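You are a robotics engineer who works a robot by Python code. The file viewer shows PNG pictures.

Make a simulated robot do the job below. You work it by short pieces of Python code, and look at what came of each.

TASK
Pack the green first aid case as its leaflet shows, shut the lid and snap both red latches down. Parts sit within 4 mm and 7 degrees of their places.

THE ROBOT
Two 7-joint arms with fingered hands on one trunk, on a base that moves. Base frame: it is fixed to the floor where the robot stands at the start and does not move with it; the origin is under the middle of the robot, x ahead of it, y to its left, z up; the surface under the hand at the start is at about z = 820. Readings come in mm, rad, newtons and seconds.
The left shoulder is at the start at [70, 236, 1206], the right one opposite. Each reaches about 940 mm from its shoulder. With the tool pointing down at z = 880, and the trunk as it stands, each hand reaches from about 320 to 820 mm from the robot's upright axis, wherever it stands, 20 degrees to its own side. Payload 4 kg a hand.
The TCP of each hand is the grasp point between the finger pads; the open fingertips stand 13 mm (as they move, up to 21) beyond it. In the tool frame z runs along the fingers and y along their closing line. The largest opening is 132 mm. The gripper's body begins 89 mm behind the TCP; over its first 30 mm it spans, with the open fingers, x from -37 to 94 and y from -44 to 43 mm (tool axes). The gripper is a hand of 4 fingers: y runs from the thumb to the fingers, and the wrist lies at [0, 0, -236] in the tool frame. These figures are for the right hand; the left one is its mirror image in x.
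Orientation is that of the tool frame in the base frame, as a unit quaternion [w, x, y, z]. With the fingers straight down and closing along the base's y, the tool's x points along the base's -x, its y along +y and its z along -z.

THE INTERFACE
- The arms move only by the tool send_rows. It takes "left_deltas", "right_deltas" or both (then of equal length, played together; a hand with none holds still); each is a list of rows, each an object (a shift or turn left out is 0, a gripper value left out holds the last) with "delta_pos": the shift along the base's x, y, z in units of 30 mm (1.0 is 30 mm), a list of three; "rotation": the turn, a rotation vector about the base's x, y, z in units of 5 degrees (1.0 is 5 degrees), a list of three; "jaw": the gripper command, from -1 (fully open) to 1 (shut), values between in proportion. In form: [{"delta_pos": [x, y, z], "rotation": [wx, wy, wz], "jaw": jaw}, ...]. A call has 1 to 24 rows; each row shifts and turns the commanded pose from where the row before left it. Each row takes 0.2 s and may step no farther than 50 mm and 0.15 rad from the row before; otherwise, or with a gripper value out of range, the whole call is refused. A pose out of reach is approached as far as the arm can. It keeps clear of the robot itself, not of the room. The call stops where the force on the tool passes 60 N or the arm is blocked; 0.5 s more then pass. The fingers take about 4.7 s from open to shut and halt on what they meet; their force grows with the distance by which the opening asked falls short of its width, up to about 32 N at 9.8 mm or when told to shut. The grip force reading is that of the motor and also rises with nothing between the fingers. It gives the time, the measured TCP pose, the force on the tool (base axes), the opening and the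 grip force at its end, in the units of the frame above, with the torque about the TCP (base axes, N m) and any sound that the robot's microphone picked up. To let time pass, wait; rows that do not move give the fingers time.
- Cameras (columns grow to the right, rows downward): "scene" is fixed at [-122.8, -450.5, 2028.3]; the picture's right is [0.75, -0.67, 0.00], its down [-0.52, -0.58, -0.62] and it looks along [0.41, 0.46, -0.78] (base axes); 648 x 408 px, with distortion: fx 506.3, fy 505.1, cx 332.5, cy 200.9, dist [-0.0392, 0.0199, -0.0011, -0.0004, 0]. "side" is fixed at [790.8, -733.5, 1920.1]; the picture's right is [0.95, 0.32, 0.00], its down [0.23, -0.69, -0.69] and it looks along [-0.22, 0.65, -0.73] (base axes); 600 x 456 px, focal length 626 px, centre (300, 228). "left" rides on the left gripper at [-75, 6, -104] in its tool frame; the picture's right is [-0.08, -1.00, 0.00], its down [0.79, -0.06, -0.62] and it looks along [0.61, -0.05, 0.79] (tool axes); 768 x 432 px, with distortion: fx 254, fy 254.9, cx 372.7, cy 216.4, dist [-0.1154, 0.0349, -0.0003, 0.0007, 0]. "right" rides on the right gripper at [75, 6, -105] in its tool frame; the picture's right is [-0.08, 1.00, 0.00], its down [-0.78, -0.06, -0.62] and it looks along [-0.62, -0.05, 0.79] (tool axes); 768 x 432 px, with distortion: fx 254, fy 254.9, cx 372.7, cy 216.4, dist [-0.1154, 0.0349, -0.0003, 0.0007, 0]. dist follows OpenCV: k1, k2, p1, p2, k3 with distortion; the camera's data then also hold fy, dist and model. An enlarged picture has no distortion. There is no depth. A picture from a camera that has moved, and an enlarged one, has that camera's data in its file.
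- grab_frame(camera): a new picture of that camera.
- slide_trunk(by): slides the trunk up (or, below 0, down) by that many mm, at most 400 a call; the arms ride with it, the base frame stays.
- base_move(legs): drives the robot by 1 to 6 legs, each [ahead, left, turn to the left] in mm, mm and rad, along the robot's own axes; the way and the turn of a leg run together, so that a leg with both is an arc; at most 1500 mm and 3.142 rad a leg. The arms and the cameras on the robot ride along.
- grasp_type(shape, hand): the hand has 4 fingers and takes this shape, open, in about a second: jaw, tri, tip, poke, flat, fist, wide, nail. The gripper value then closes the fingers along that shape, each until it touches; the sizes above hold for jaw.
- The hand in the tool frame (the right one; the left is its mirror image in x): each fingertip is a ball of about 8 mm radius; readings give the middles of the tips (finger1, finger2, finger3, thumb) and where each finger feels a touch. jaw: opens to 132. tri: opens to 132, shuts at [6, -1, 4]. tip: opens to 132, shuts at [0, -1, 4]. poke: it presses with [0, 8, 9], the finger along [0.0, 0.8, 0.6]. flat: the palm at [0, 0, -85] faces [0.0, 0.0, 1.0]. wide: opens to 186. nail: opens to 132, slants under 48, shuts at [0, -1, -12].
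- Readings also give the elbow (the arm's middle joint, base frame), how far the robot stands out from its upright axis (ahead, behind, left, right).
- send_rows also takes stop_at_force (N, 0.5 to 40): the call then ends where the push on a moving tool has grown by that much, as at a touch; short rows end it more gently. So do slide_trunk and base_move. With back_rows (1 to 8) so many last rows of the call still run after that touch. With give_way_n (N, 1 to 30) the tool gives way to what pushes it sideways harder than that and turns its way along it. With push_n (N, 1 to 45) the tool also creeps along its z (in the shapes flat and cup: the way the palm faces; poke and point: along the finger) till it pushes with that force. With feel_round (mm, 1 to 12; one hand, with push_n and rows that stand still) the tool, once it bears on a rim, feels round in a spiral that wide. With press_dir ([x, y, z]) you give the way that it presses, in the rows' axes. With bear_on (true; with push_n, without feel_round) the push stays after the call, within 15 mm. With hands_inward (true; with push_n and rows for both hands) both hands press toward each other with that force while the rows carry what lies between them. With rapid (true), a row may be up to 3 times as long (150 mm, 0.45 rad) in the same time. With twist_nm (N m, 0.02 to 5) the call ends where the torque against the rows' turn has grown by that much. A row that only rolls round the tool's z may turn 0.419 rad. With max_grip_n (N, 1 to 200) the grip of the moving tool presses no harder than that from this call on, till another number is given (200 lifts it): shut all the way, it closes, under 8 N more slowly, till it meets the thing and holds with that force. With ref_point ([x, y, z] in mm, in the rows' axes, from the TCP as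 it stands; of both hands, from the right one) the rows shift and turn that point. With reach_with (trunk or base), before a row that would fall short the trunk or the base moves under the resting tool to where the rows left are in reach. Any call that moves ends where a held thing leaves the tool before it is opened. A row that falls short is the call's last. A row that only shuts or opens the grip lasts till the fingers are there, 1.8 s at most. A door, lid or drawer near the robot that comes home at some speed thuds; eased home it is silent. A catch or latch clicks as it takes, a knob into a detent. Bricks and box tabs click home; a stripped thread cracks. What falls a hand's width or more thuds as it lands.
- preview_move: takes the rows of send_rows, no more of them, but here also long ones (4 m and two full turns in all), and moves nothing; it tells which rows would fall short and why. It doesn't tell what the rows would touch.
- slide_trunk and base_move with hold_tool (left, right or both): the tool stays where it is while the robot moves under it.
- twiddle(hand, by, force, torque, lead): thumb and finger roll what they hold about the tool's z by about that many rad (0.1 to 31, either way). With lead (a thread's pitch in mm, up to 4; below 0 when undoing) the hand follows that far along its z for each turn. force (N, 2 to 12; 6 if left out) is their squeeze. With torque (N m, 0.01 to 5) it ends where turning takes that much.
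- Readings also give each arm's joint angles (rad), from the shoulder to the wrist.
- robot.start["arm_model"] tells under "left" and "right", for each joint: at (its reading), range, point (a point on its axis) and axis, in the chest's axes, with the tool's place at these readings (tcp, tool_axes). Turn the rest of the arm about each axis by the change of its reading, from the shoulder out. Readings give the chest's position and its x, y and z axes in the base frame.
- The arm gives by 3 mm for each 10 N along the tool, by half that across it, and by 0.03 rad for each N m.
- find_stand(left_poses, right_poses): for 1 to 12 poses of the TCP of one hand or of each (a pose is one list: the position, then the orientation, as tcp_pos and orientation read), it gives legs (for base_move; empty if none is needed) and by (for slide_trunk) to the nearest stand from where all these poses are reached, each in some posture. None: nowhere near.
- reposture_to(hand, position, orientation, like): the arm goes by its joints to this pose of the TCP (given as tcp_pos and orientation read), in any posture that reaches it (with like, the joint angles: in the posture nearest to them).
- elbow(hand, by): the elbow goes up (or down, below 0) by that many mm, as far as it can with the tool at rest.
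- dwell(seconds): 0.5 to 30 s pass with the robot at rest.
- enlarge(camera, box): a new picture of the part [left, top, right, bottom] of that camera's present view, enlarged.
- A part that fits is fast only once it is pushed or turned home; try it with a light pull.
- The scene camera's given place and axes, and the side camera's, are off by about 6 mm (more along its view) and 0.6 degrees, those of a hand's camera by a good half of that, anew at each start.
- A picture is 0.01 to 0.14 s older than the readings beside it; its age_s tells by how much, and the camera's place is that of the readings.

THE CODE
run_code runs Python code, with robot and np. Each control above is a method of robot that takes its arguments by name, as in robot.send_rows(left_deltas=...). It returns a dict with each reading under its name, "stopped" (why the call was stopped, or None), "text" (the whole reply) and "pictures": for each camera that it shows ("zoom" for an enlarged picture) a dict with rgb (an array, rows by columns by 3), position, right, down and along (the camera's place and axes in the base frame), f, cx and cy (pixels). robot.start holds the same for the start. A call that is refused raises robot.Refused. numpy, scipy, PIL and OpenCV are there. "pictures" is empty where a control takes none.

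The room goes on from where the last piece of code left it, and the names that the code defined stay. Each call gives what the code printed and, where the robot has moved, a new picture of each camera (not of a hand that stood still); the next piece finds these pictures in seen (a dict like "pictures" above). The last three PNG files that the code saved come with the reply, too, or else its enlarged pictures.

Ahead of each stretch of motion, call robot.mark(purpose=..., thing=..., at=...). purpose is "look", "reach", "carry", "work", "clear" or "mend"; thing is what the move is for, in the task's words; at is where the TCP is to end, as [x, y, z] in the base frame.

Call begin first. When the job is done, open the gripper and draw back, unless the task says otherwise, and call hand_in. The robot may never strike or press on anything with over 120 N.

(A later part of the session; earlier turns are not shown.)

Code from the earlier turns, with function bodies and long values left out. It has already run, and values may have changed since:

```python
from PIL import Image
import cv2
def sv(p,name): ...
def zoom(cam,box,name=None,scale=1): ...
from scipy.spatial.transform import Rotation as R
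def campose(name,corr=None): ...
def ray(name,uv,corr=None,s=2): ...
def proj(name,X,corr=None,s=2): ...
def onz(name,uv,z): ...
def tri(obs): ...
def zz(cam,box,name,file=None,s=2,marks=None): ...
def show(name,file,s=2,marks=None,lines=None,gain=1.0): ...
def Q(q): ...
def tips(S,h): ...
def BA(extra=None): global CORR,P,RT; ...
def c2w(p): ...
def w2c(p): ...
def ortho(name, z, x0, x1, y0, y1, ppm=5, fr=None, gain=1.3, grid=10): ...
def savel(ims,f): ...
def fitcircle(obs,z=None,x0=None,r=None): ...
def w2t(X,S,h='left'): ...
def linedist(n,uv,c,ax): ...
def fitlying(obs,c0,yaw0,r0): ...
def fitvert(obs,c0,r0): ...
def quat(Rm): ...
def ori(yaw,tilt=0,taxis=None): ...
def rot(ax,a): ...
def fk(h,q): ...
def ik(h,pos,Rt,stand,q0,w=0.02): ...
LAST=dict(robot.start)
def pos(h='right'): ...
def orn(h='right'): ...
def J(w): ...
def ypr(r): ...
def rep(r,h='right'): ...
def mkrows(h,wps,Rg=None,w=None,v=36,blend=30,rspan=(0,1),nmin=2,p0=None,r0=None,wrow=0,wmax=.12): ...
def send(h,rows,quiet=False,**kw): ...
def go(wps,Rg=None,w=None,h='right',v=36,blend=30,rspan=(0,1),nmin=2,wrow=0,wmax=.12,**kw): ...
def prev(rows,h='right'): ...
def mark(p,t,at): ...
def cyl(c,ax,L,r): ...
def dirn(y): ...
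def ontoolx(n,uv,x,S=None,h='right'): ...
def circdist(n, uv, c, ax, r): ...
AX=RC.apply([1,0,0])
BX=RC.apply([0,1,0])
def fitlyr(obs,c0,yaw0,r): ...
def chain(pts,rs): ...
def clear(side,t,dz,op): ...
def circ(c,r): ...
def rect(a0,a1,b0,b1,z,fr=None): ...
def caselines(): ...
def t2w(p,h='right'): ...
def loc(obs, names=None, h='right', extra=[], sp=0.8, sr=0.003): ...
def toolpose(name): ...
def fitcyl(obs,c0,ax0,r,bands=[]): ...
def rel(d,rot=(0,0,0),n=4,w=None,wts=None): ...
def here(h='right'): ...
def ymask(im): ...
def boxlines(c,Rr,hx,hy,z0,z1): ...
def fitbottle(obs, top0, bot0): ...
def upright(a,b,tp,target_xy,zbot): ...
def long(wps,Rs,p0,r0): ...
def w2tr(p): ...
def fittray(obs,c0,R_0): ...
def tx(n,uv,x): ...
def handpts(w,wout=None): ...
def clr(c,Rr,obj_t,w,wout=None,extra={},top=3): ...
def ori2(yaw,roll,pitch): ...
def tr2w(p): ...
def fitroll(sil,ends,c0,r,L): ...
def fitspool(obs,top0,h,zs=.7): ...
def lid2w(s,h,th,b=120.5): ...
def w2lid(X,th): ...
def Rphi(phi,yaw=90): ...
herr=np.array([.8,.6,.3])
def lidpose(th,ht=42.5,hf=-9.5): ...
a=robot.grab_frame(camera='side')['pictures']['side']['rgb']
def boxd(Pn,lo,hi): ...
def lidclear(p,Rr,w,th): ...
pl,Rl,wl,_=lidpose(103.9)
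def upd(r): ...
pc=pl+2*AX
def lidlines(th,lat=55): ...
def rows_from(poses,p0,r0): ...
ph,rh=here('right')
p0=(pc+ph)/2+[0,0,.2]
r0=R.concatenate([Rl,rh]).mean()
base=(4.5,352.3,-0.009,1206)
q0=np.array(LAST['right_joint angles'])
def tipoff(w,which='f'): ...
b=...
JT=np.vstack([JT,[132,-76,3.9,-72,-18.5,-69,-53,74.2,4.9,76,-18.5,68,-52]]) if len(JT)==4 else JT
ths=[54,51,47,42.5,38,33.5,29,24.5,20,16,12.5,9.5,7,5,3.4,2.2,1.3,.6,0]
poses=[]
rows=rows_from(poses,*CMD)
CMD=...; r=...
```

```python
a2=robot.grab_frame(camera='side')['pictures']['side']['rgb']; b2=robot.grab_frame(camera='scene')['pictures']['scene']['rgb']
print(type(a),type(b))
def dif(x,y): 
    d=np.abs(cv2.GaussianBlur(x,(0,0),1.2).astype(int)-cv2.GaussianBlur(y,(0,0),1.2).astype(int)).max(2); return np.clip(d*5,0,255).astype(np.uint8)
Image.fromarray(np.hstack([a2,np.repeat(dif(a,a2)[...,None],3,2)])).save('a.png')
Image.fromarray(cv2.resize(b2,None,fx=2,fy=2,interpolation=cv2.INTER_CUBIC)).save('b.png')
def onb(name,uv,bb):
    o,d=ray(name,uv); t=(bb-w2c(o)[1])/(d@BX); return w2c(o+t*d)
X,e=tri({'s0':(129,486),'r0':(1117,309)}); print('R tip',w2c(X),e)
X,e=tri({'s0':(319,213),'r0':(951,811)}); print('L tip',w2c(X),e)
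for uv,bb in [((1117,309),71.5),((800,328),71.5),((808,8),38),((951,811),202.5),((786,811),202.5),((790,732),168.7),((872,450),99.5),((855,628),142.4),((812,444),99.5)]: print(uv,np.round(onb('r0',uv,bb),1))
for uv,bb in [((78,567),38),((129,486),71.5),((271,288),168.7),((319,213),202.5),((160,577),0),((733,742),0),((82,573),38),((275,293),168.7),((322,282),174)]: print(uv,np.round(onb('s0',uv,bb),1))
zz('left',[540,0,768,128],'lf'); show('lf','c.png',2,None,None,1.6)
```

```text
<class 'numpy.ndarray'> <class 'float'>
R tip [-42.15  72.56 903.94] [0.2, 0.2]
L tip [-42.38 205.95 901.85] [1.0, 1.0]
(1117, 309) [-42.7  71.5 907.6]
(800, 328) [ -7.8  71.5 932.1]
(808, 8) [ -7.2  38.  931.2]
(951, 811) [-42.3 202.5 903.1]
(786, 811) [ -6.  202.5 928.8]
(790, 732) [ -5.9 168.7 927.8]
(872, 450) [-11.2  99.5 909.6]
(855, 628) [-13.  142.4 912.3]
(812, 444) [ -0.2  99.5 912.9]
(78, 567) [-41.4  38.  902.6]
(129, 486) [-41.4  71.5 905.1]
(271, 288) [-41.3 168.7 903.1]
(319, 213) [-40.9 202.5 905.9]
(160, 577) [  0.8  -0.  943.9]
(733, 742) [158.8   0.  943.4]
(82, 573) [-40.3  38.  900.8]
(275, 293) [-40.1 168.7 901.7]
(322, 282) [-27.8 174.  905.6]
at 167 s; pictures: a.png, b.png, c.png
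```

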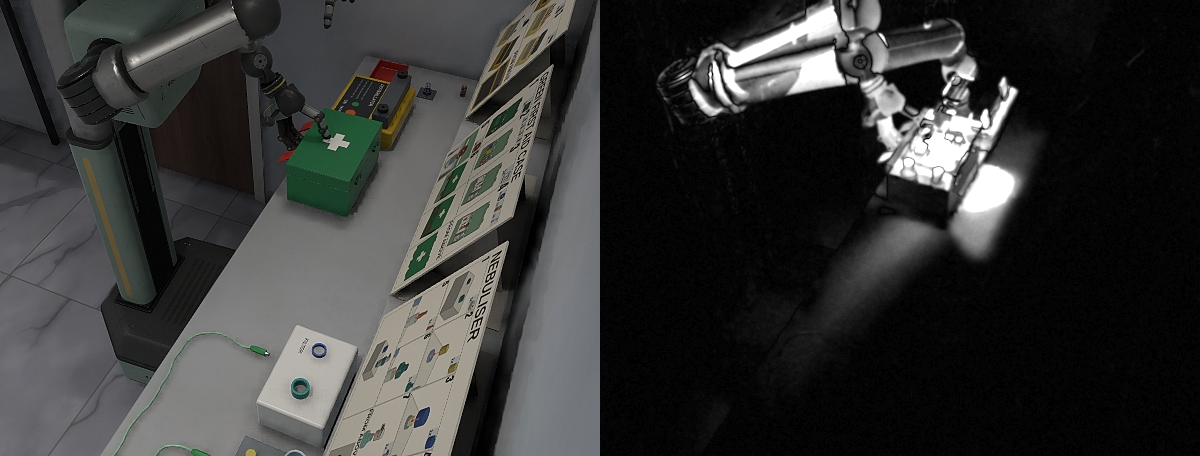

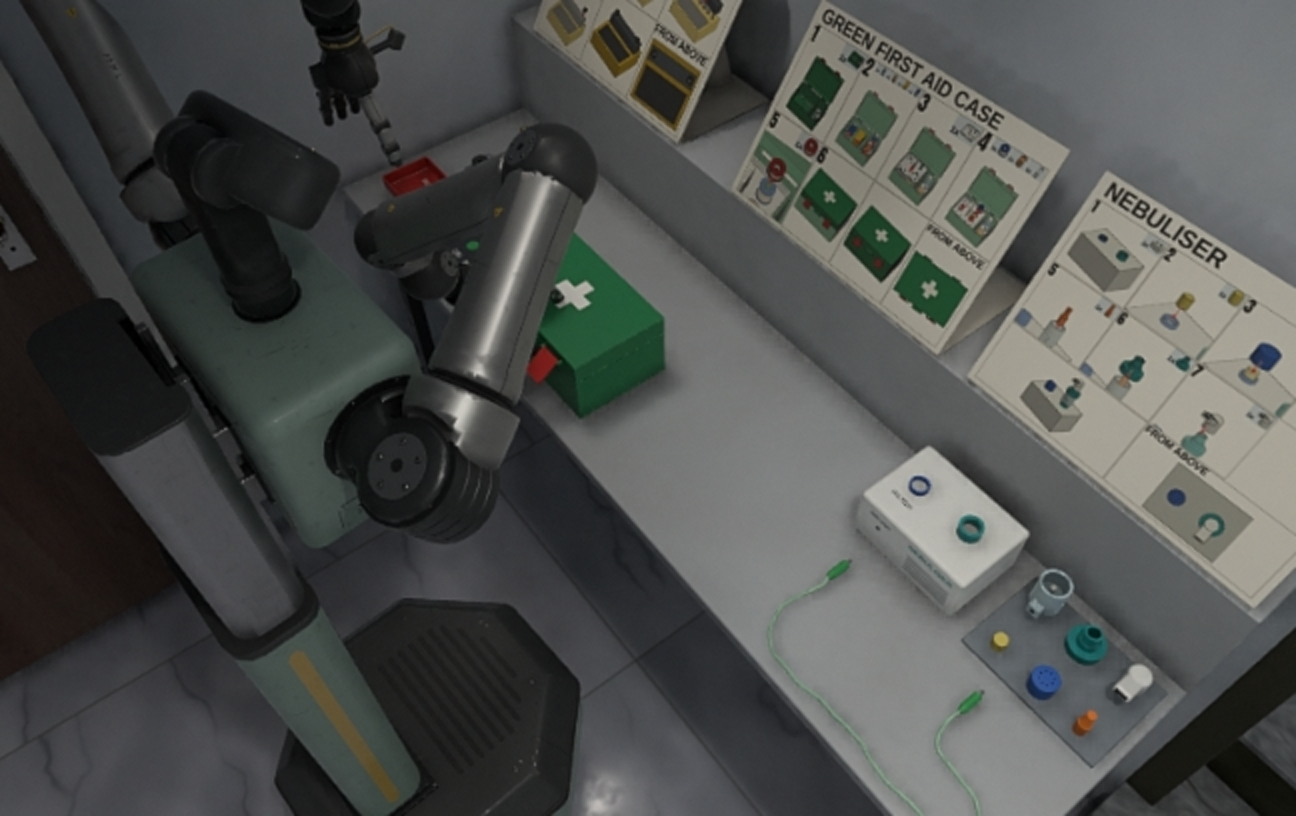

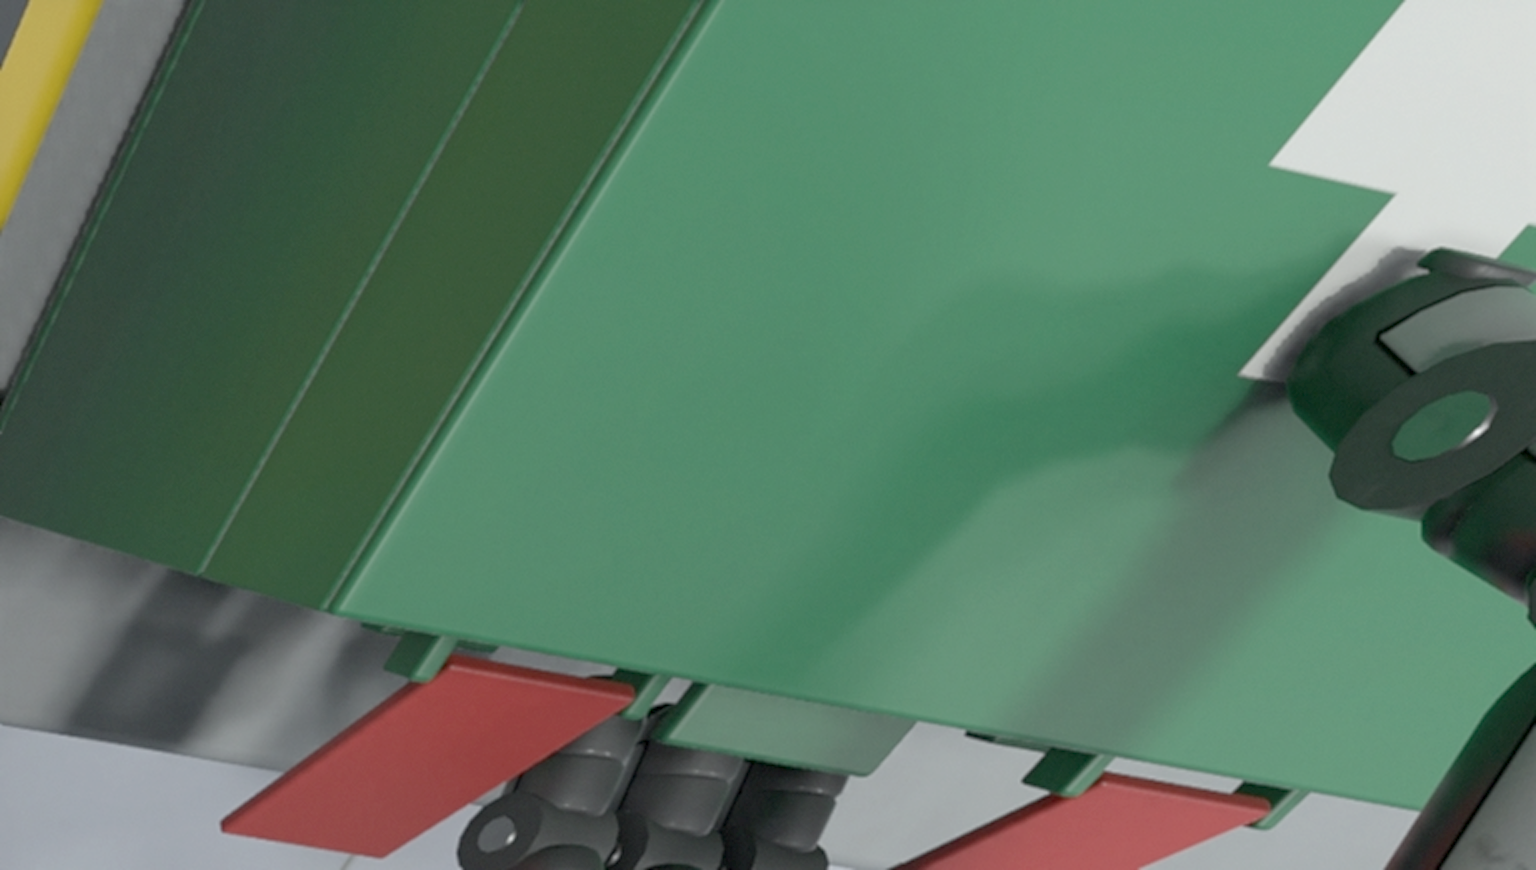

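```python
PV=np.array([-6.5,927.])
def ftip(al,bb,rho=35.5,off=9.6):
    t=np.radians(al); d=np.array([-np.sin(t),-np.cos(t)]); n=np.array([-np.cos(t),np.sin(t)]); x=PV+rho*d+off*n
    return c2w([x[0],bb,x[1]])
def latclear(p,Rr,w,als=(54,54)):
    hp,rr,nm=handpts(w); X=p+Rr.apply(hp); C=np.array([w2c(x) for x in X])
    out={'case':boxd(C,[0,0,820],[158.7,240,943])-rr,'lip':boxd(C,[-12,99.5,908.5],[0,142.4,913])-rr}
    for nme,al,(b0,b1) in zip(('R','L'),als,((38.5,72.5),(168.7,203.5))):
        t=np.radians(al); d=np.array([-np.sin(t),-np.cos(t)]); n=np.array([-np.cos(t),np.sin(t)]); x=C[:,[0,2]]-PV
        out[nme]=boxd(np.c_[x@d,C[:,1],x@n],[-1,b0,-1.5],[43,b1,1.5])-rr
    return {k:(round(float(v.min()),1),str(nm[v.argmin()])) for k,v in out.items()}
ph,rh=here('right'); print(w2c(ph),w2c(CMD[0]),ph-CMD[0],ypr(rh))
for phi,W in ((33,102),(30,114)):
    Rr=Rphi(phi); tp=lambda al,bb,**k: ftip(al,bb,**k)-Rr.apply(tipoff(W))
    wp=[tp(54,67,off=18),tp(25,67),tp(-5,67),tp(54,90,off=18),tp(54,174,off=18),tp(25,174),tp(-5,174)]
    print(phi,W,'thumb',w2c(tp(0,67)+Rr.apply(tipoff(W,'t'))),latclear(tp(0,67),Rr,W,(0,54)),latclear(tp(0,174),Rr,W,(0,0)))
    prev(long(wp,[Rr]*len(wp),ph,rh))
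```

```text
[ 16.41 120.37 929.24] [ 17.25 120.84 928.37] [-0.87 -0.4   0.87] [ 85.57   0.27 -37.87]
33 102 thumb [ 83.69  67.   958.06] {'case': (5.9, 'th'), 'lip': (9.6, 'f3'), 'R': (-0.0, 'f2'), 'L': (69.6, 'f3')} {'case': (5.9, 'th'), 'lip': (9.2, 'f1'), 'R': (70.8, 'f1'), 'L': (0.0, 'f2')}
7 right hand would fall short: row 5, 6 (row 5: the arm would meet the robot's body; short by 20.0 mm and 0.0 rad; the last pose is in reach with the trunk moved by -50.0 mm; with reach_with the robot looks for a place from which the rows are in reach)
right fingertips at the last pose, as now bent (base frame): [[409.0, 470.0, 899.0], [410.0, 493.0, 900.0], [412.0, 516.0, 900.0], [479.0, 488.0, 946.0]]
30 114 thumb [ 97.61  67.   958.63] {'case': (6.4, 'th'), 'lip': (8.6, 'f3'), 'R': (-0.0, 'f1'), 'L': (69.6, 'f3')} {'case': (6.4, 'th'), 'lip': (8.1, 'f1'), 'R': (70.8, 'f1'), 'L': (-0.0, 'f3')}
7 every row is in reach
right fingertips at the last pose, as now bent (base frame): [[415.0, 470.0, 901.0], [416.0, 493.0, 902.0], [418.0, 516.0, 902.0], [487.0, 487.0, 945.0]]
at 167 s; pictures: scene, side
```

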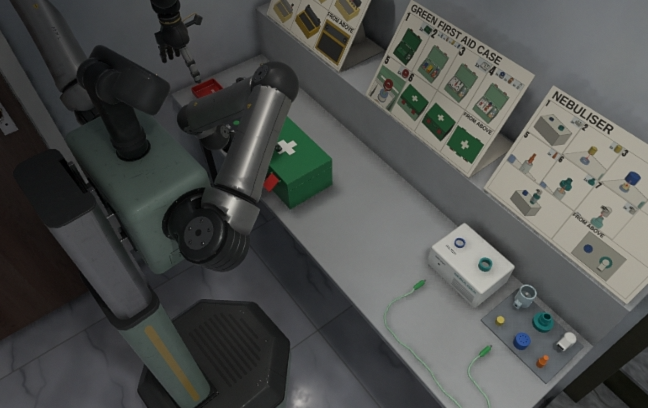

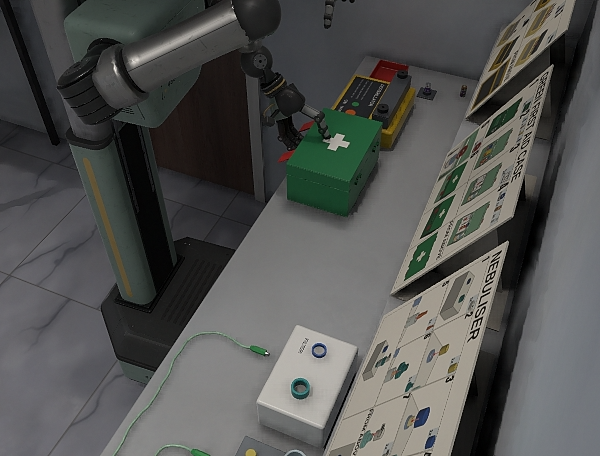

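```python
PHI,W=27,124
RL=Rphi(PHI)
def tp(al,bb,**k): return ftip(al,bb,**k)-RL.apply(tipoff(W))-herr
p0=(ph+CMD[0])/2; r0=R.concatenate([rh,CMD[1]]).mean()
pe=tp(54,67,off=17)
print(w2c(p0),w2c(pe))
wps=[c2w([2,120,932]),c2w([8,114,963]),c2w([13,80,964]),pe]
rows=mkrows('right',wps,RL,W,v=13,blend=[12,14,10],rspan=(0.1,.8),p0=p0,r0=r0)
p=p0.copy();Rr=r0
for i,q in enumerate(rows):
    p=p+30*np.array(q['delta_pos']);Rr=R.from_rotvec(np.radians(5*np.array(q['rotation'])))*Rr
    res=[]
    for w in (np.clip(66+5.0*(i-1),66,W),np.clip(66+7*(i+2),66,W)):
        c=latclear(p+herr,Rr,w); res.append({k:v[0] for k,v in c.items()})
    print(i,np.round(w2c(p),1),res)
prev(rows)
wp=[pe,tp(25,67),tp(-5,67),tp(54,90,off=18),tp(54,174,off=18),tp(25,174),tp(-5,174)]
_=prev(long(wp,[RL]*len(wp),ph,rh))
```

```text
[ 16.83 120.6  928.81] [ 14.3   66.34 955.82]
0 [ 14.8 120.5 929.3] [{'case': 1.3, 'lip': -0.3, 'R': 16.7, 'L': 15.6}, {'case': 5.5, 'lip': 6.1, 'R': 16.7, 'L': 15.7}]
1 [  8.8 120.1 931.3] [{'case': 3.4, 'lip': 1.4, 'R': 16.5, 'L': 16.3}, {'case': 9.6, 'lip': 12.1, 'R': 16.5, 'L': 16.3}]
2 [  3.9 118.5 939.9] [{'case': 12.3, 'lip': 7.2, 'R': 15.3, 'L': 18.4}, {'case': 18.9, 'lip': 17.1, 'R': 15.3, 'L': 18.4}]
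3 [  5.9 115.9 952.2] [{'case': 20.4, 'lip': 11.0, 'R': 14.4, 'L': 22.1}, {'case': 31.0, 'lip': 19.1, 'R': 14.6, 'L': 22.3}]
4 [  8.6 108.4 961.6] [{'case': 21.1, 'lip': 17.6, 'R': 12.8, 'L': 31.9}, {'case': 32.8, 'lip': 23.2, 'R': 13.7, 'L': 32.4}]
5 [ 10.6  96.1 963.5] [{'case': 22.3, 'lip': 20.2, 'R': 10.5, 'L': 44.2}, {'case': 35.2, 'lip': 26.3, 'R': 12.3, 'L': 44.9}]
6 [ 12.4  83.6 963.3] [{'case': 23.9, 'lip': 21.4, 'R': 11.6, 'L': 56.5}, {'case': 37.9, 'lip': 28.9, 'R': 14.1, 'L': 57.3}]
7 [ 13.6  73.6 960.1] [{'case': 25.1, 'lip': 19.5, 'R': 9.0, 'L': 65.3}, {'case': 37.5, 'lip': 27.7, 'R': 11.3, 'L': 65.9}]
8 [ 14.1  68.1 956.9] [{'case': 26.9, 'lip': 19.5, 'R': 6.5, 'L': 70.2}, {'case': 34.3, 'lip': 27.1, 'R': 8.4, 'L': 70.5}]
9 [ 14.3  66.3 955.8] [{'case': 29.0, 'lip': 20.9, 'R': 5.9, 'L': 71.8}, {'case': 33.2, 'lip': 27.1, 'R': 7.4, 'L': 72.1}]
10 right hand would fall short: row 2 (row 2: the arm would meet the robot's body; short by 4.0 mm and 0.0 rad; another posture of the arm reaches the last pose; with reach_with the robot looks for a place from which the rows are in reach)
right fingertips at the last pose, as now bent (base frame): [[378.0, 365.0, 931.0], [379.0, 388.0, 932.0], [381.0, 410.0, 932.0], [452.0, 382.0, 971.0]]
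7 every row is in reach
right fingertips at the last pose, as now bent (base frame): [[419.0, 469.0, 902.0], [420.0, 492.0, 903.0], [422.0, 515.0, 903.0], [493.0, 486.0, 942.0]]
at 167 s; pictures: scene, side
```

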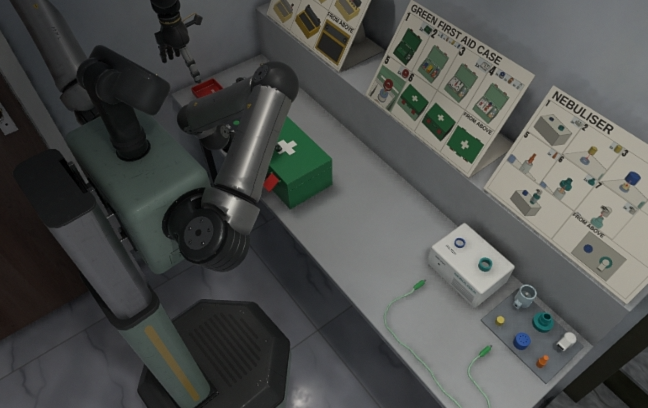

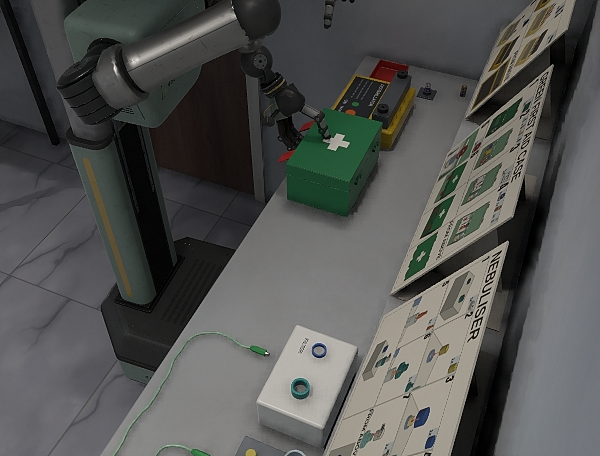

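```python
tab=[(16,120.5,928.8,37.5),(14.5,120,929.5,36.5),(12,119,931.5,34.8),(10,117.5,936,32.8),(9,115.5,944,30.7),(9.5,111,953.5,29),(11,101,961,28),(12.5,88,962,27.3),(13.6,76,960,27),(14.1,69,957,27)]
poses=[(c2w(t[:3]),Rphi(t[3]),W) for t in tab]+[(pe,RL,W)]
rows=rows_from(poses,p0,r0)
for i,(p,Rr,_) in enumerate(poses):
    res=[]
    for w in (np.clip(66+5.0*(i-.5),66,W),np.clip(66+7*(i+2),66,W)):
        c=latclear(p+herr,Rr,w); res.append({k:v[0] for k,v in c.items()})
    print(i,np.round(w2c(p),1),res)
_=prev(rows)
```

```text
0 [ 16.  120.5 928.8] [{'case': 0.6, 'lip': -0.5, 'R': 16.7, 'L': 15.6}, {'case': 4.7, 'lip': 5.8, 'R': 16.7, 'L': 15.6}]
1 [ 14.5 120.  929.5] [{'case': 1.4, 'lip': 0.4, 'R': 16.3, 'L': 16.2}, {'case': 6.7, 'lip': 9.2, 'R': 16.3, 'L': 16.2}]
2 [ 12.  119.  931.5] [{'case': 3.6, 'lip': 2.8, 'R': 15.5, 'L': 17.4}, {'case': 9.3, 'lip': 13.2, 'R': 15.5, 'L': 17.4}]
3 [ 10.  117.5 936. ] [{'case': 8.0, 'lip': 6.1, 'R': 14.3, 'L': 19.1}, {'case': 13.9, 'lip': 16.9, 'R': 14.3, 'L': 19.2}]
4 [  9.  115.5 944. ] [{'case': 15.7, 'lip': 10.3, 'R': 12.7, 'L': 21.5}, {'case': 21.7, 'lip': 20.9, 'R': 12.9, 'L': 21.7}]
5 [  9.5 111.  953.5] [{'case': 24.8, 'lip': 15.6, 'R': 11.9, 'L': 27.9}, {'case': 31.1, 'lip': 24.9, 'R': 12.9, 'L': 28.5}]
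6 [ 11. 101. 961.] [{'case': 26.1, 'lip': 20.6, 'R': 11.1, 'L': 39.5}, {'case': 38.9, 'lip': 28.7, 'R': 13.1, 'L': 40.4}]
7 [ 12.5  88.  962. ] [{'case': 27.2, 'lip': 21.7, 'R': 11.1, 'L': 52.1}, {'case': 38.7, 'lip': 29.0, 'R': 13.1, 'L': 52.7}]
8 [ 13.6  76.  960. ] [{'case': 28.5, 'lip': 21.1, 'R': 9.5, 'L': 63.1}, {'case': 37.4, 'lip': 27.6, 'R': 11.2, 'L': 63.6}]
9 [ 14.1  69.  957. ] [{'case': 30.3, 'lip': 21.5, 'R': 7.2, 'L': 69.5}, {'case': 34.4, 'lip': 26.9, 'R': 8.5, 'L': 69.7}]
10 [ 14.3  66.3 955.8] [{'case': 30.9, 'lip': 23.3, 'R': 6.5, 'L': 71.9}, {'case': 33.2, 'lip': 27.1, 'R': 7.4, 'L': 72.1}]
11 every row is in reach
right fingertips at the last pose, as now bent (base frame): [[378.0, 365.0, 931.0], [379.0, 387.0, 932.0], [381.0, 410.0, 932.0], [452.0, 382.0, 971.0]]
at 167 s; pictures: scene, side
```

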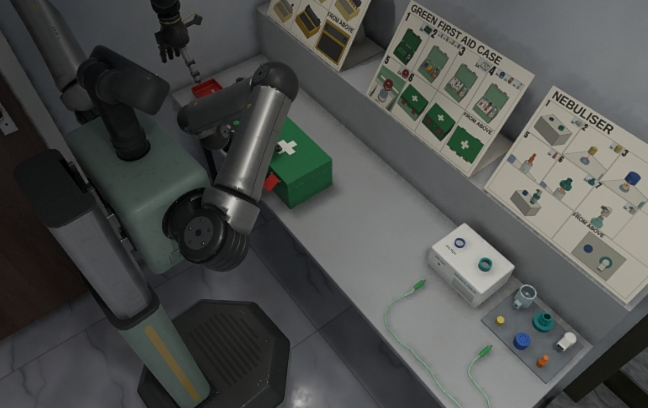

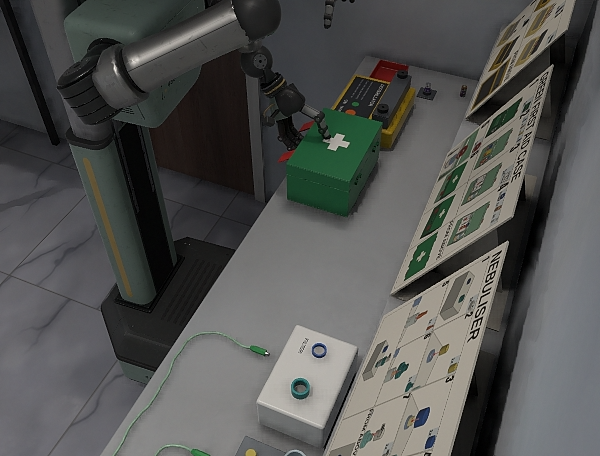

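```python
mark('reach','right red latch',pe)
r=send('right',rows,max_grip_n=200)
CMD=(pe,RL)
print([np.round(w2c(x),1) for x in tips(LAST,'right')],w2c(ftip(54,67,off=17)))
def latlines(al,b0,b1):
    return [[ftip(al,bb,rho,1.5) for rho,bb in [(-1,b0),(43,b0),(43,b1),(-1,b1),(-1,b0)]]]
zz('side',[245,100,365,200],'s0'); show('s0','a.png',2,tips(LAST,'right'),latlines(54,38.5,72.5)+latlines(54,168.7,203.5),1.4)
zz('right',[330,20,700,290],'r0'); show('r0','c.png',2,tips(LAST,'right'),latlines(54,38.5,72.5)+latlines(54,168.7,203.5),1.5)
```

```text
stopped None t 169.7
right pos [413.4 384.1 956.3] ypr [ 85.58   0.35 -27.1 ] F [0.2, -0.1, 0.7] M [0.01, 0.02, 0.0] open 123.6 grip 0.1
tips [[22.8, 70.4, 4.7], [-0.4, 69.8, 5.1], [-23.5, 70.0, 3.9], [-0.4, -72.3, 4.5]] q [2.232, -0.126, -1.934, 2.196, -1.176, -0.045, 0.768] elbow [344.5, 187.7, 1406.9]
[array([-45.8,  42.8, 920.2]), array([-45.1,  66. , 920. ]), array([-45.9,  89.2, 920.8]), array([ 81.1,  66.6, 985.2])] [-45.21  67.   919.89]
at 170 s; pictures: scene, right, side, a.png, c.png
```

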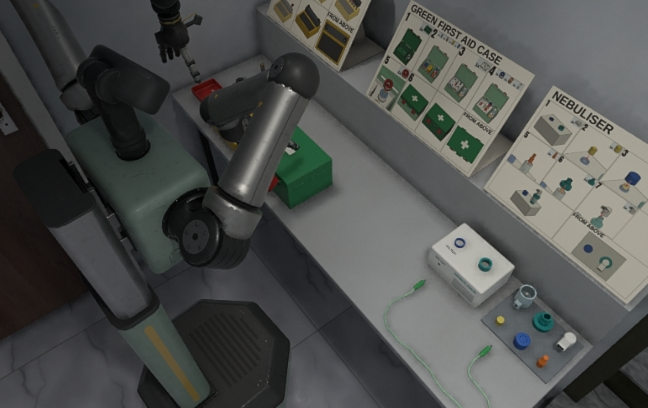

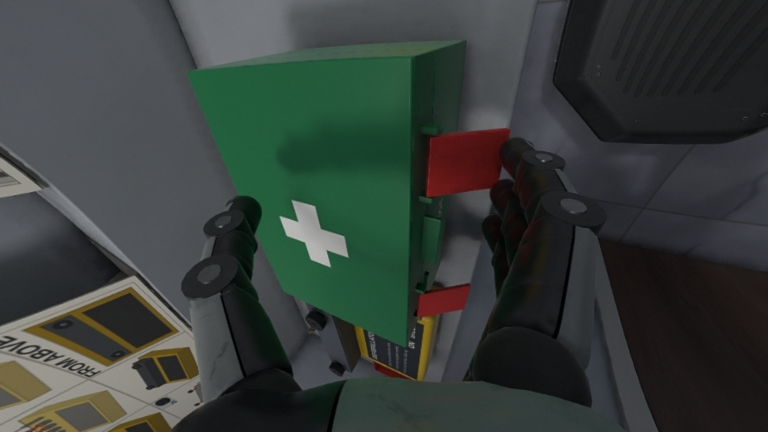

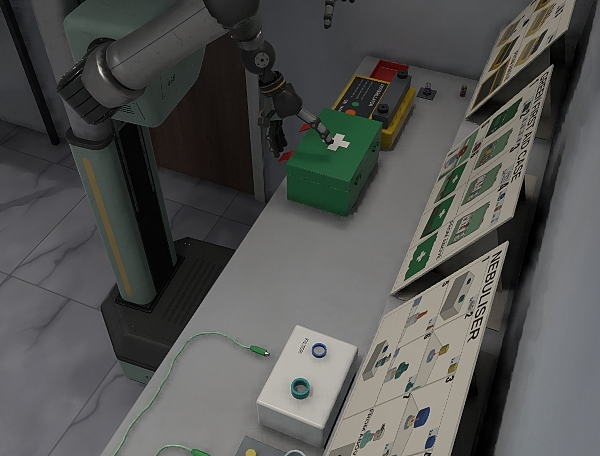

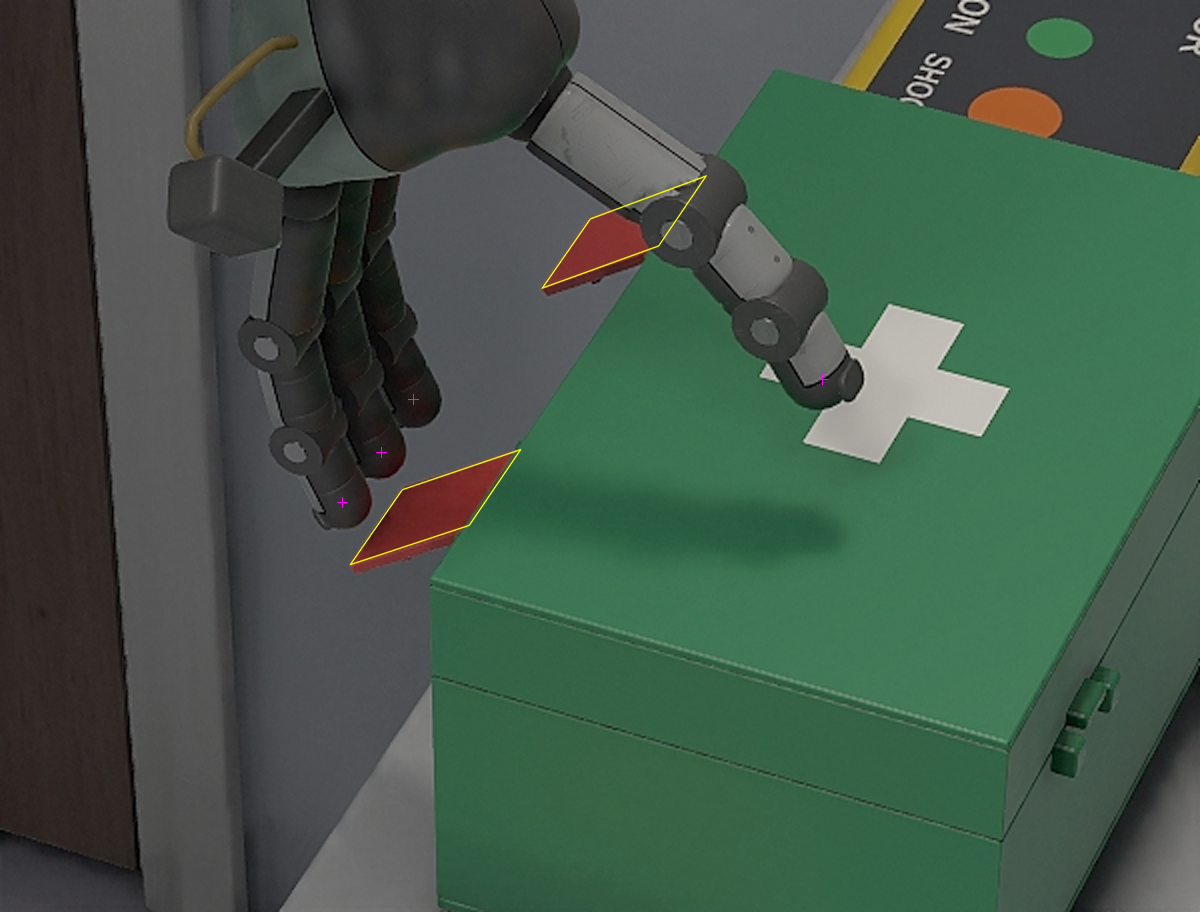

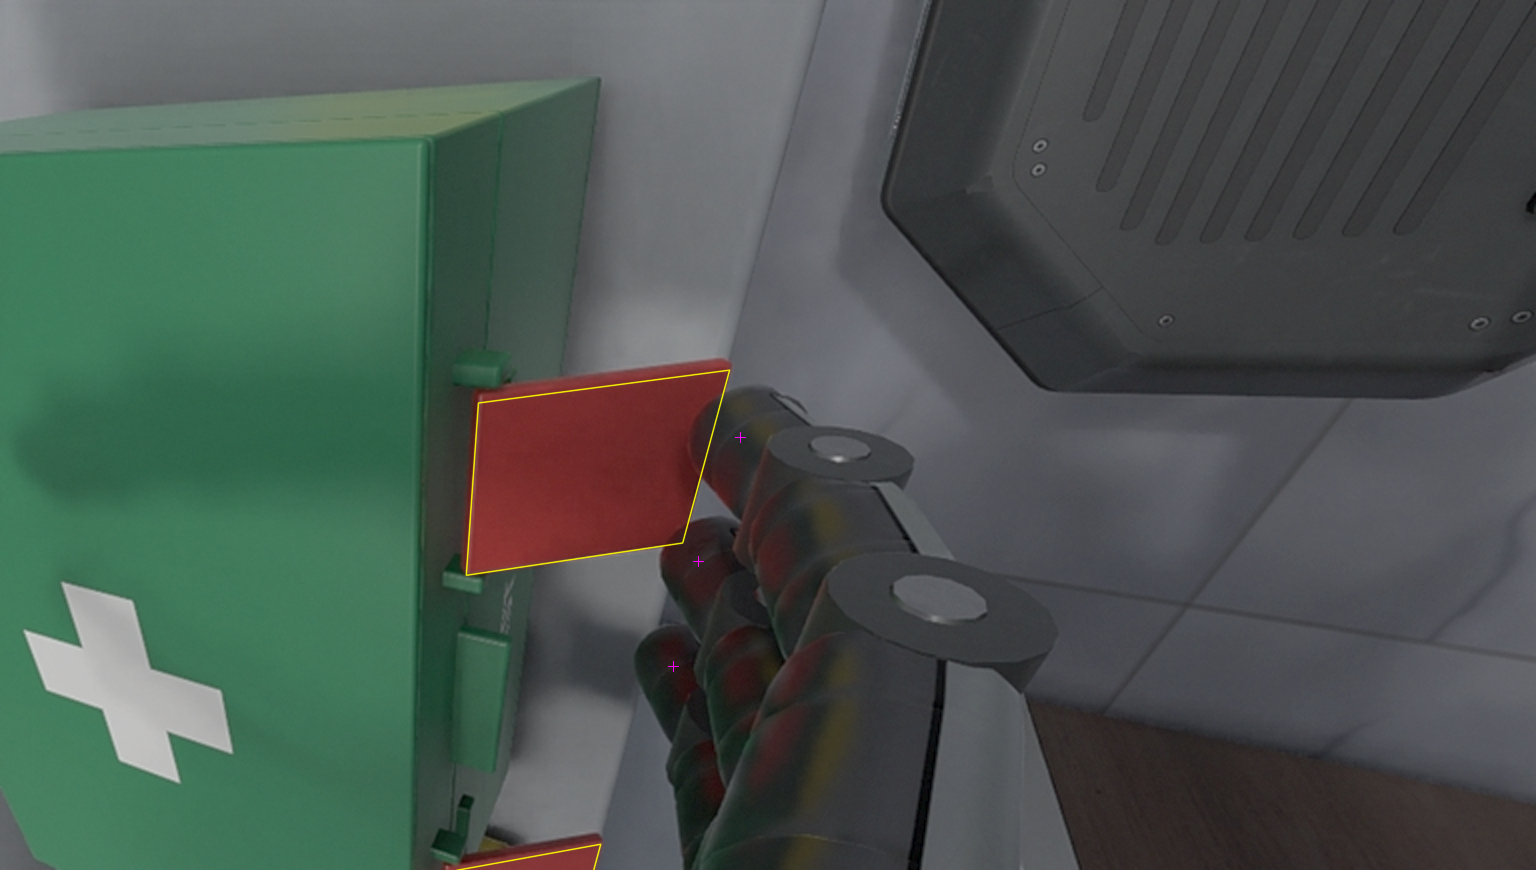

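```python
def latchposes(bb,extra=(1.3,2.5)):
    ps=[(tp(54,bb,off=13.4,rho=35),RL,None)]
    ps+=[(tp(al,bb,rho=34.5),RL,None) for al in (54,47,40,33,26.5,20.5,15.5,11.5,8,5,2.4,0)]
    ps+=[(tp(0,bb,rho=34.5)+e*AX,RL,None) for e in extra]
    return ps
poses=latchposes(67)
rows=rows_from(poses,*CMD)
mark('work','right red latch',poses[-1][0])
r=send('right',rows,stop_at_force=14)
if not r['stopped']: CMD=(poses[-1][0],RL)
print([np.round(w2c(x),1) for x in tips(LAST,'right')])
zz('side',[245,100,390,220],'s0'); show('s0','a.png',2,tips(LAST,'right'),caselines()[:1],1.4)
zz('right',[400,60,620,230],'r0'); show('r0','c.png',2,tips(LAST,'right'),latlines(0,38.5,72.5),1.6)
zz('left',[540,40,768,168],'lf'); show('lf','b.png',2,None,None,1.6)
```

```text
stopped None t 173.2
right pos [444.  383.9 928.6] ypr [ 85.56   0.43 -27.03] F [-2.8, 0.9, -0.4] M [0.01, 0.08, -0.07] open 124.2 grip 0.1
tips [[23.4, 72.2, 5.0], [0.5, 72.1, 3.7], [-23.5, 70.0, 3.9], [-0.4, -72.3, 4.5]] q [2.157, -0.122, -2.026, 2.108, -1.134, -0.113, 0.67] elbow [363.3, 181.7, 1385.9]
  > right_touch: [[23.7, 65.6, 7.6], [-0.2, 66.3, 8.3], -, -]
  > heard: click
[array([-16.8,  44.4, 891.5]), array([-17.4,  67.3, 892.5]), array([-15.4,  91.3, 893.1]), array([111.6,  68.8, 957.4])]
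at 173 s; pictures: scene, right, side, a.png, c.png, b.png
```

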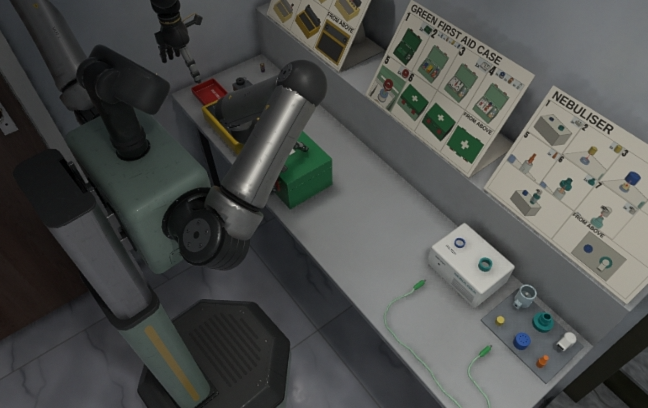

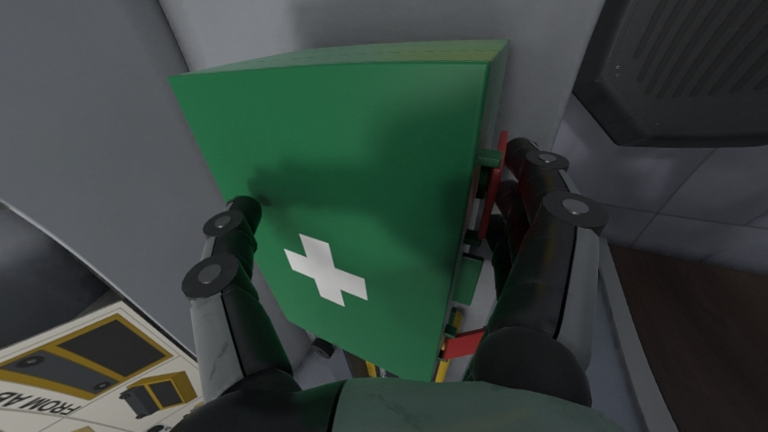

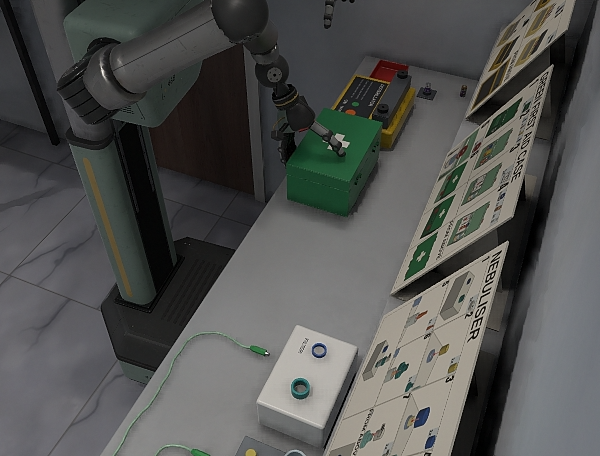

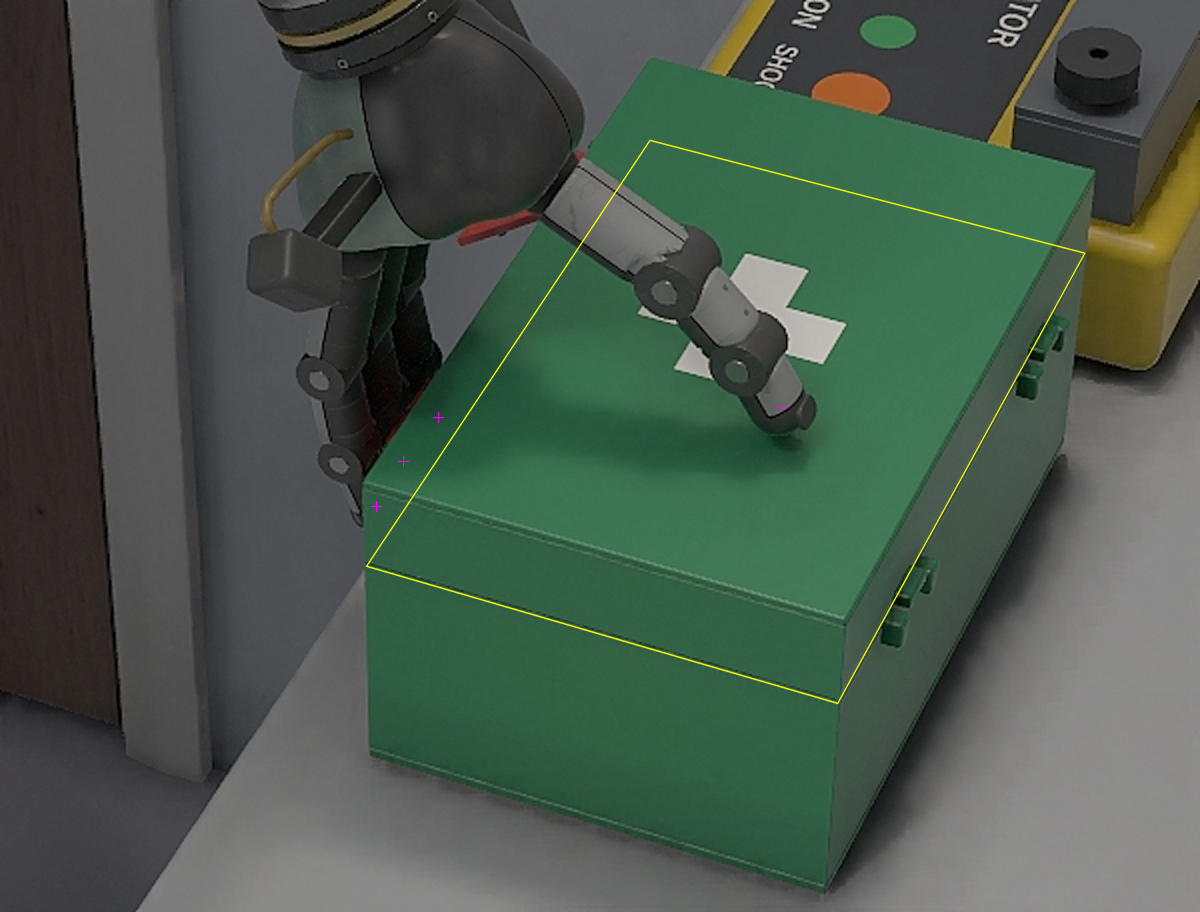

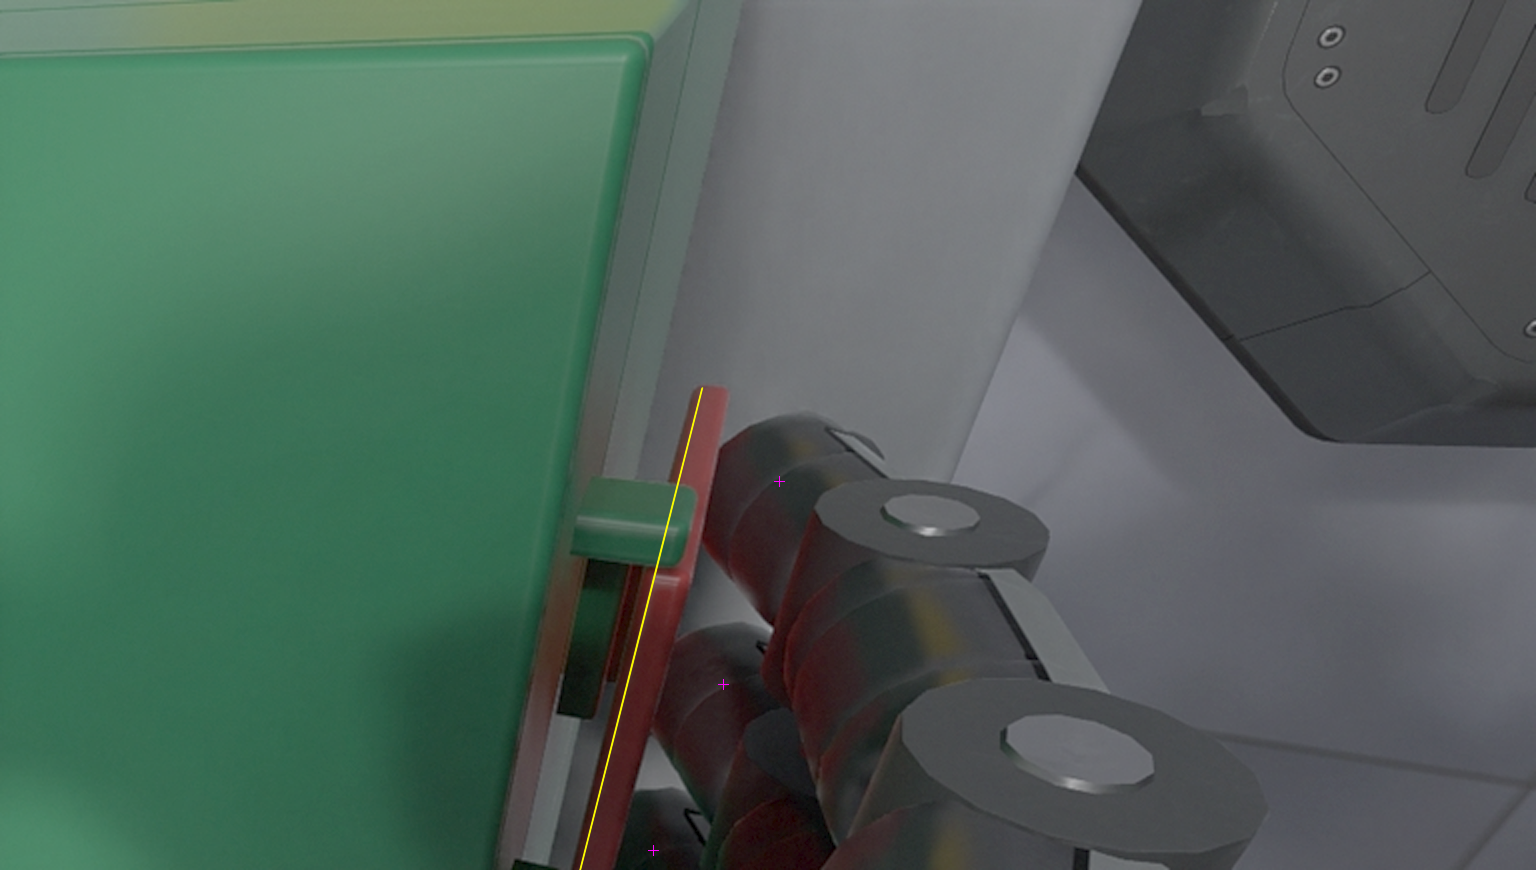

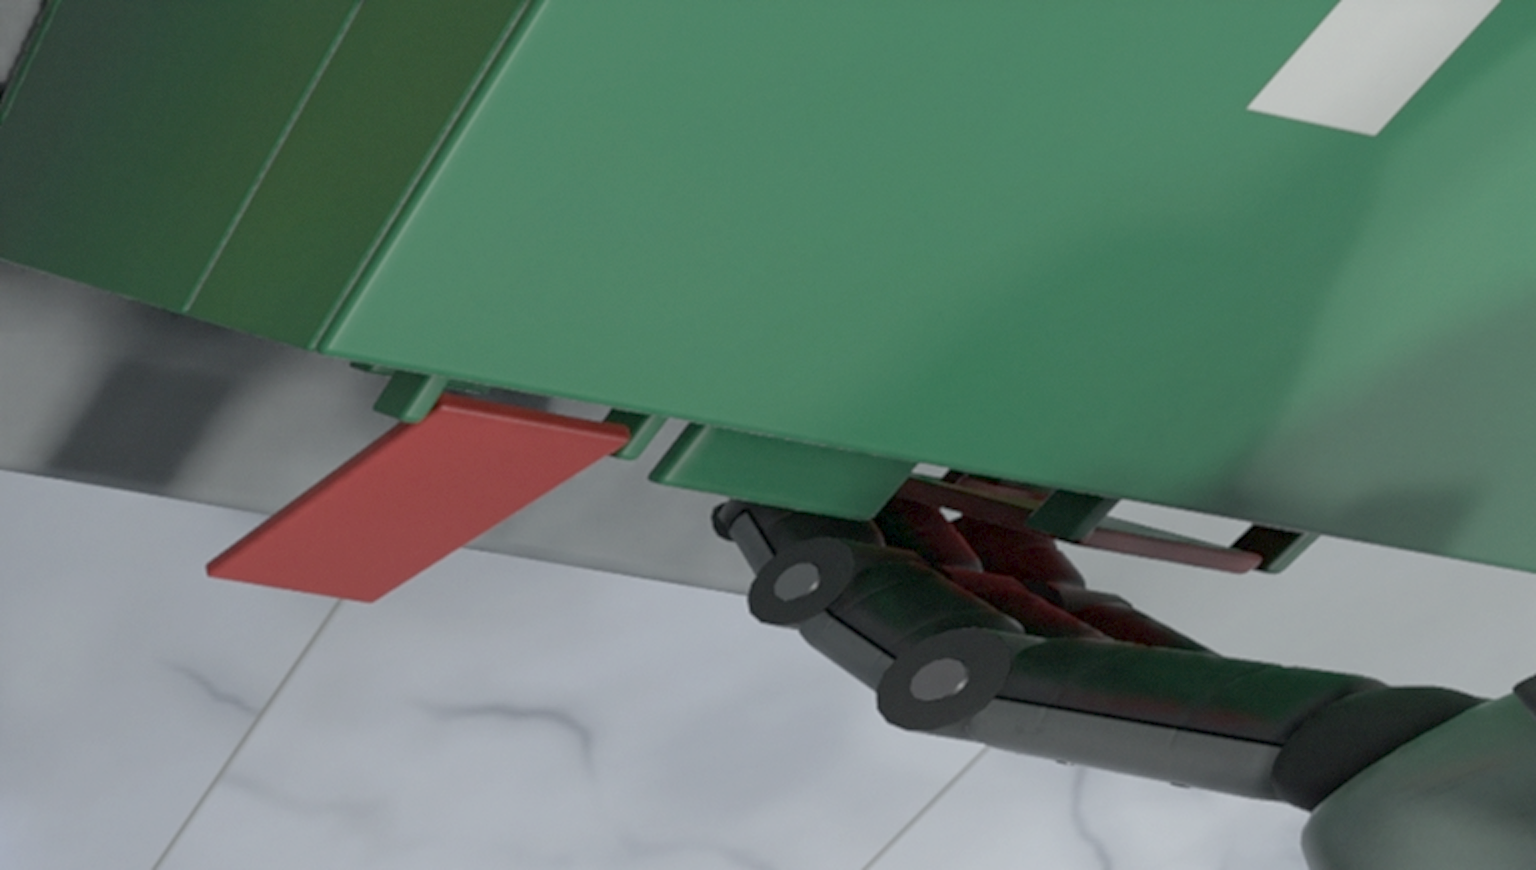

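```python
def tq(a_,b_,z_): return c2w([a_,b_,z_])-RL.apply(tipoff(W))-herr
pe=tp(54,174.3,off=17)
wps=[tq(-30,72,897),tq(-47,124,922),tq(-47,160,923),pe]
rows=mkrows('right',wps,RL,None,v=24,blend=[12,18,10],p0=CMD[0],r0=RL)
p=CMD[0].copy(); worst=[]
for i,q in enumerate(rows):
    p=p+30*np.array(q['delta_pos']); c=latclear(p+herr,RL,W,(0,54)); worst.append(min(c['L'][0],c['lip'][0])); print(i,np.round(w2c(p),1),c)
r=prev(rows)
if 'every row' in r['text'] and min(worst)>4:
    mark('reach','left red latch',pe)
    r=send('right',rows)
    CMD=(pe,RL)
    print([np.round(w2c(x),1) for x in tips(LAST,'right')],w2c(ftip(54,174.3,off=17)))
    zz('side',[245,90,365,190],'s0'); show('s0','a.png',2,tips(LAST,'right'),latlines(54,168.7,203.5),1.4)
    zz('right',[330,0,700,270],'r0'); show('r0','c.png',2,tips(LAST,'right'),latlines(0,38.5,72.5)+latlines(54,168.7,203.5),1.5)
    zz('scene',[245,140,325,210],'c0'); show('c0','b.png',2,None,None,1.5)
```

```text
0 [ 42.7  67.3 929.3] {'case': (6.7, 'th'), 'lip': (6.6, 'f3'), 'R': (0.7, 'f2'), 'L': (68.7, 'f3')}
1 [ 33.5  71.4 932.4] {'case': (9.8, 'th'), 'lip': (10.7, 'f3'), 'R': (9.9, 'f2'), 'L': (64.9, 'f3')}
2 [ 25.2  84.7 939.3] {'case': (16.7, 'th'), 'lip': (14.8, 'f3'), 'R': (18.3, 'f1'), 'L': (52.1, 'f3')}
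3 [ 19.2 102.9 948.1] {'case': (25.5, 'th'), 'lip': (20.2, 'f2'), 'R': (25.2, 'f1'), 'L': (34.6, 'f3')}
4 [ 14.1 121.7 955.6] {'case': (33.0, 'th'), 'lip': (25.9, 'f2'), 'R': (38.0, 'f1'), 'L': (19.8, 'f3')}
5 [ 12.5 142.4 958.5] {'case': (35.9, 'th'), 'lip': (28.2, 'f1'), 'R': (53.4, 'f1'), 'L': (10.8, 'f3')}
6 [ 12.9 159.9 958.3] {'case': (35.7, 'th'), 'lip': (27.8, 'f1'), 'R': (67.6, 'f1'), 'L': (10.2, 'f3')}
7 [ 13.9 170.2 956.6] {'case': (34.0, 'th'), 'lip': (26.8, 'f1'), 'R': (76.2, 'f1'), 'L': (8.2, 'f2')}
8 [ 14.3 173.6 955.8] {'case': (33.2, 'th'), 'lip': (27.0, 'f1'), 'R': (79.0, 'f1'), 'L': (7.4, 'f2')}
9 every row is in reach
right fingertips at the last pose, as now bent (base frame): [[358.0, 474.0, 918.0], [360.0, 497.0, 919.0], [364.0, 519.0, 919.0], [487.0, 487.0, 985.0]]
stopped None t 175.7
right pos [420.2 491.7 954.2] ypr [ 85.58   0.35 -27.1 ] F [0.3, -0.9, 0.1] M [0.02, -0.01, -0.02] open 124.2 grip 0.0
tips [[23.4, 69.1, 6.4], [0.0, 69.9, 4.8], [-23.5, 70.0, 3.9], [-0.4, -72.3, 4.5]] q [2.114, -0.349, -1.831, 1.815, -1.311, 0.016, 0.648] elbow [346.2, 259.8, 1366.5]
[array([-45.6, 150. , 917.2]), array([-47. , 173.4, 918.1]), array([-47.6, 197. , 918.7]), array([ 79.4, 174.4, 983.1])] [-45.21 174.3  919.89]
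at 176 s; pictures: scene, right, side, a.png, c.png, b.png
```

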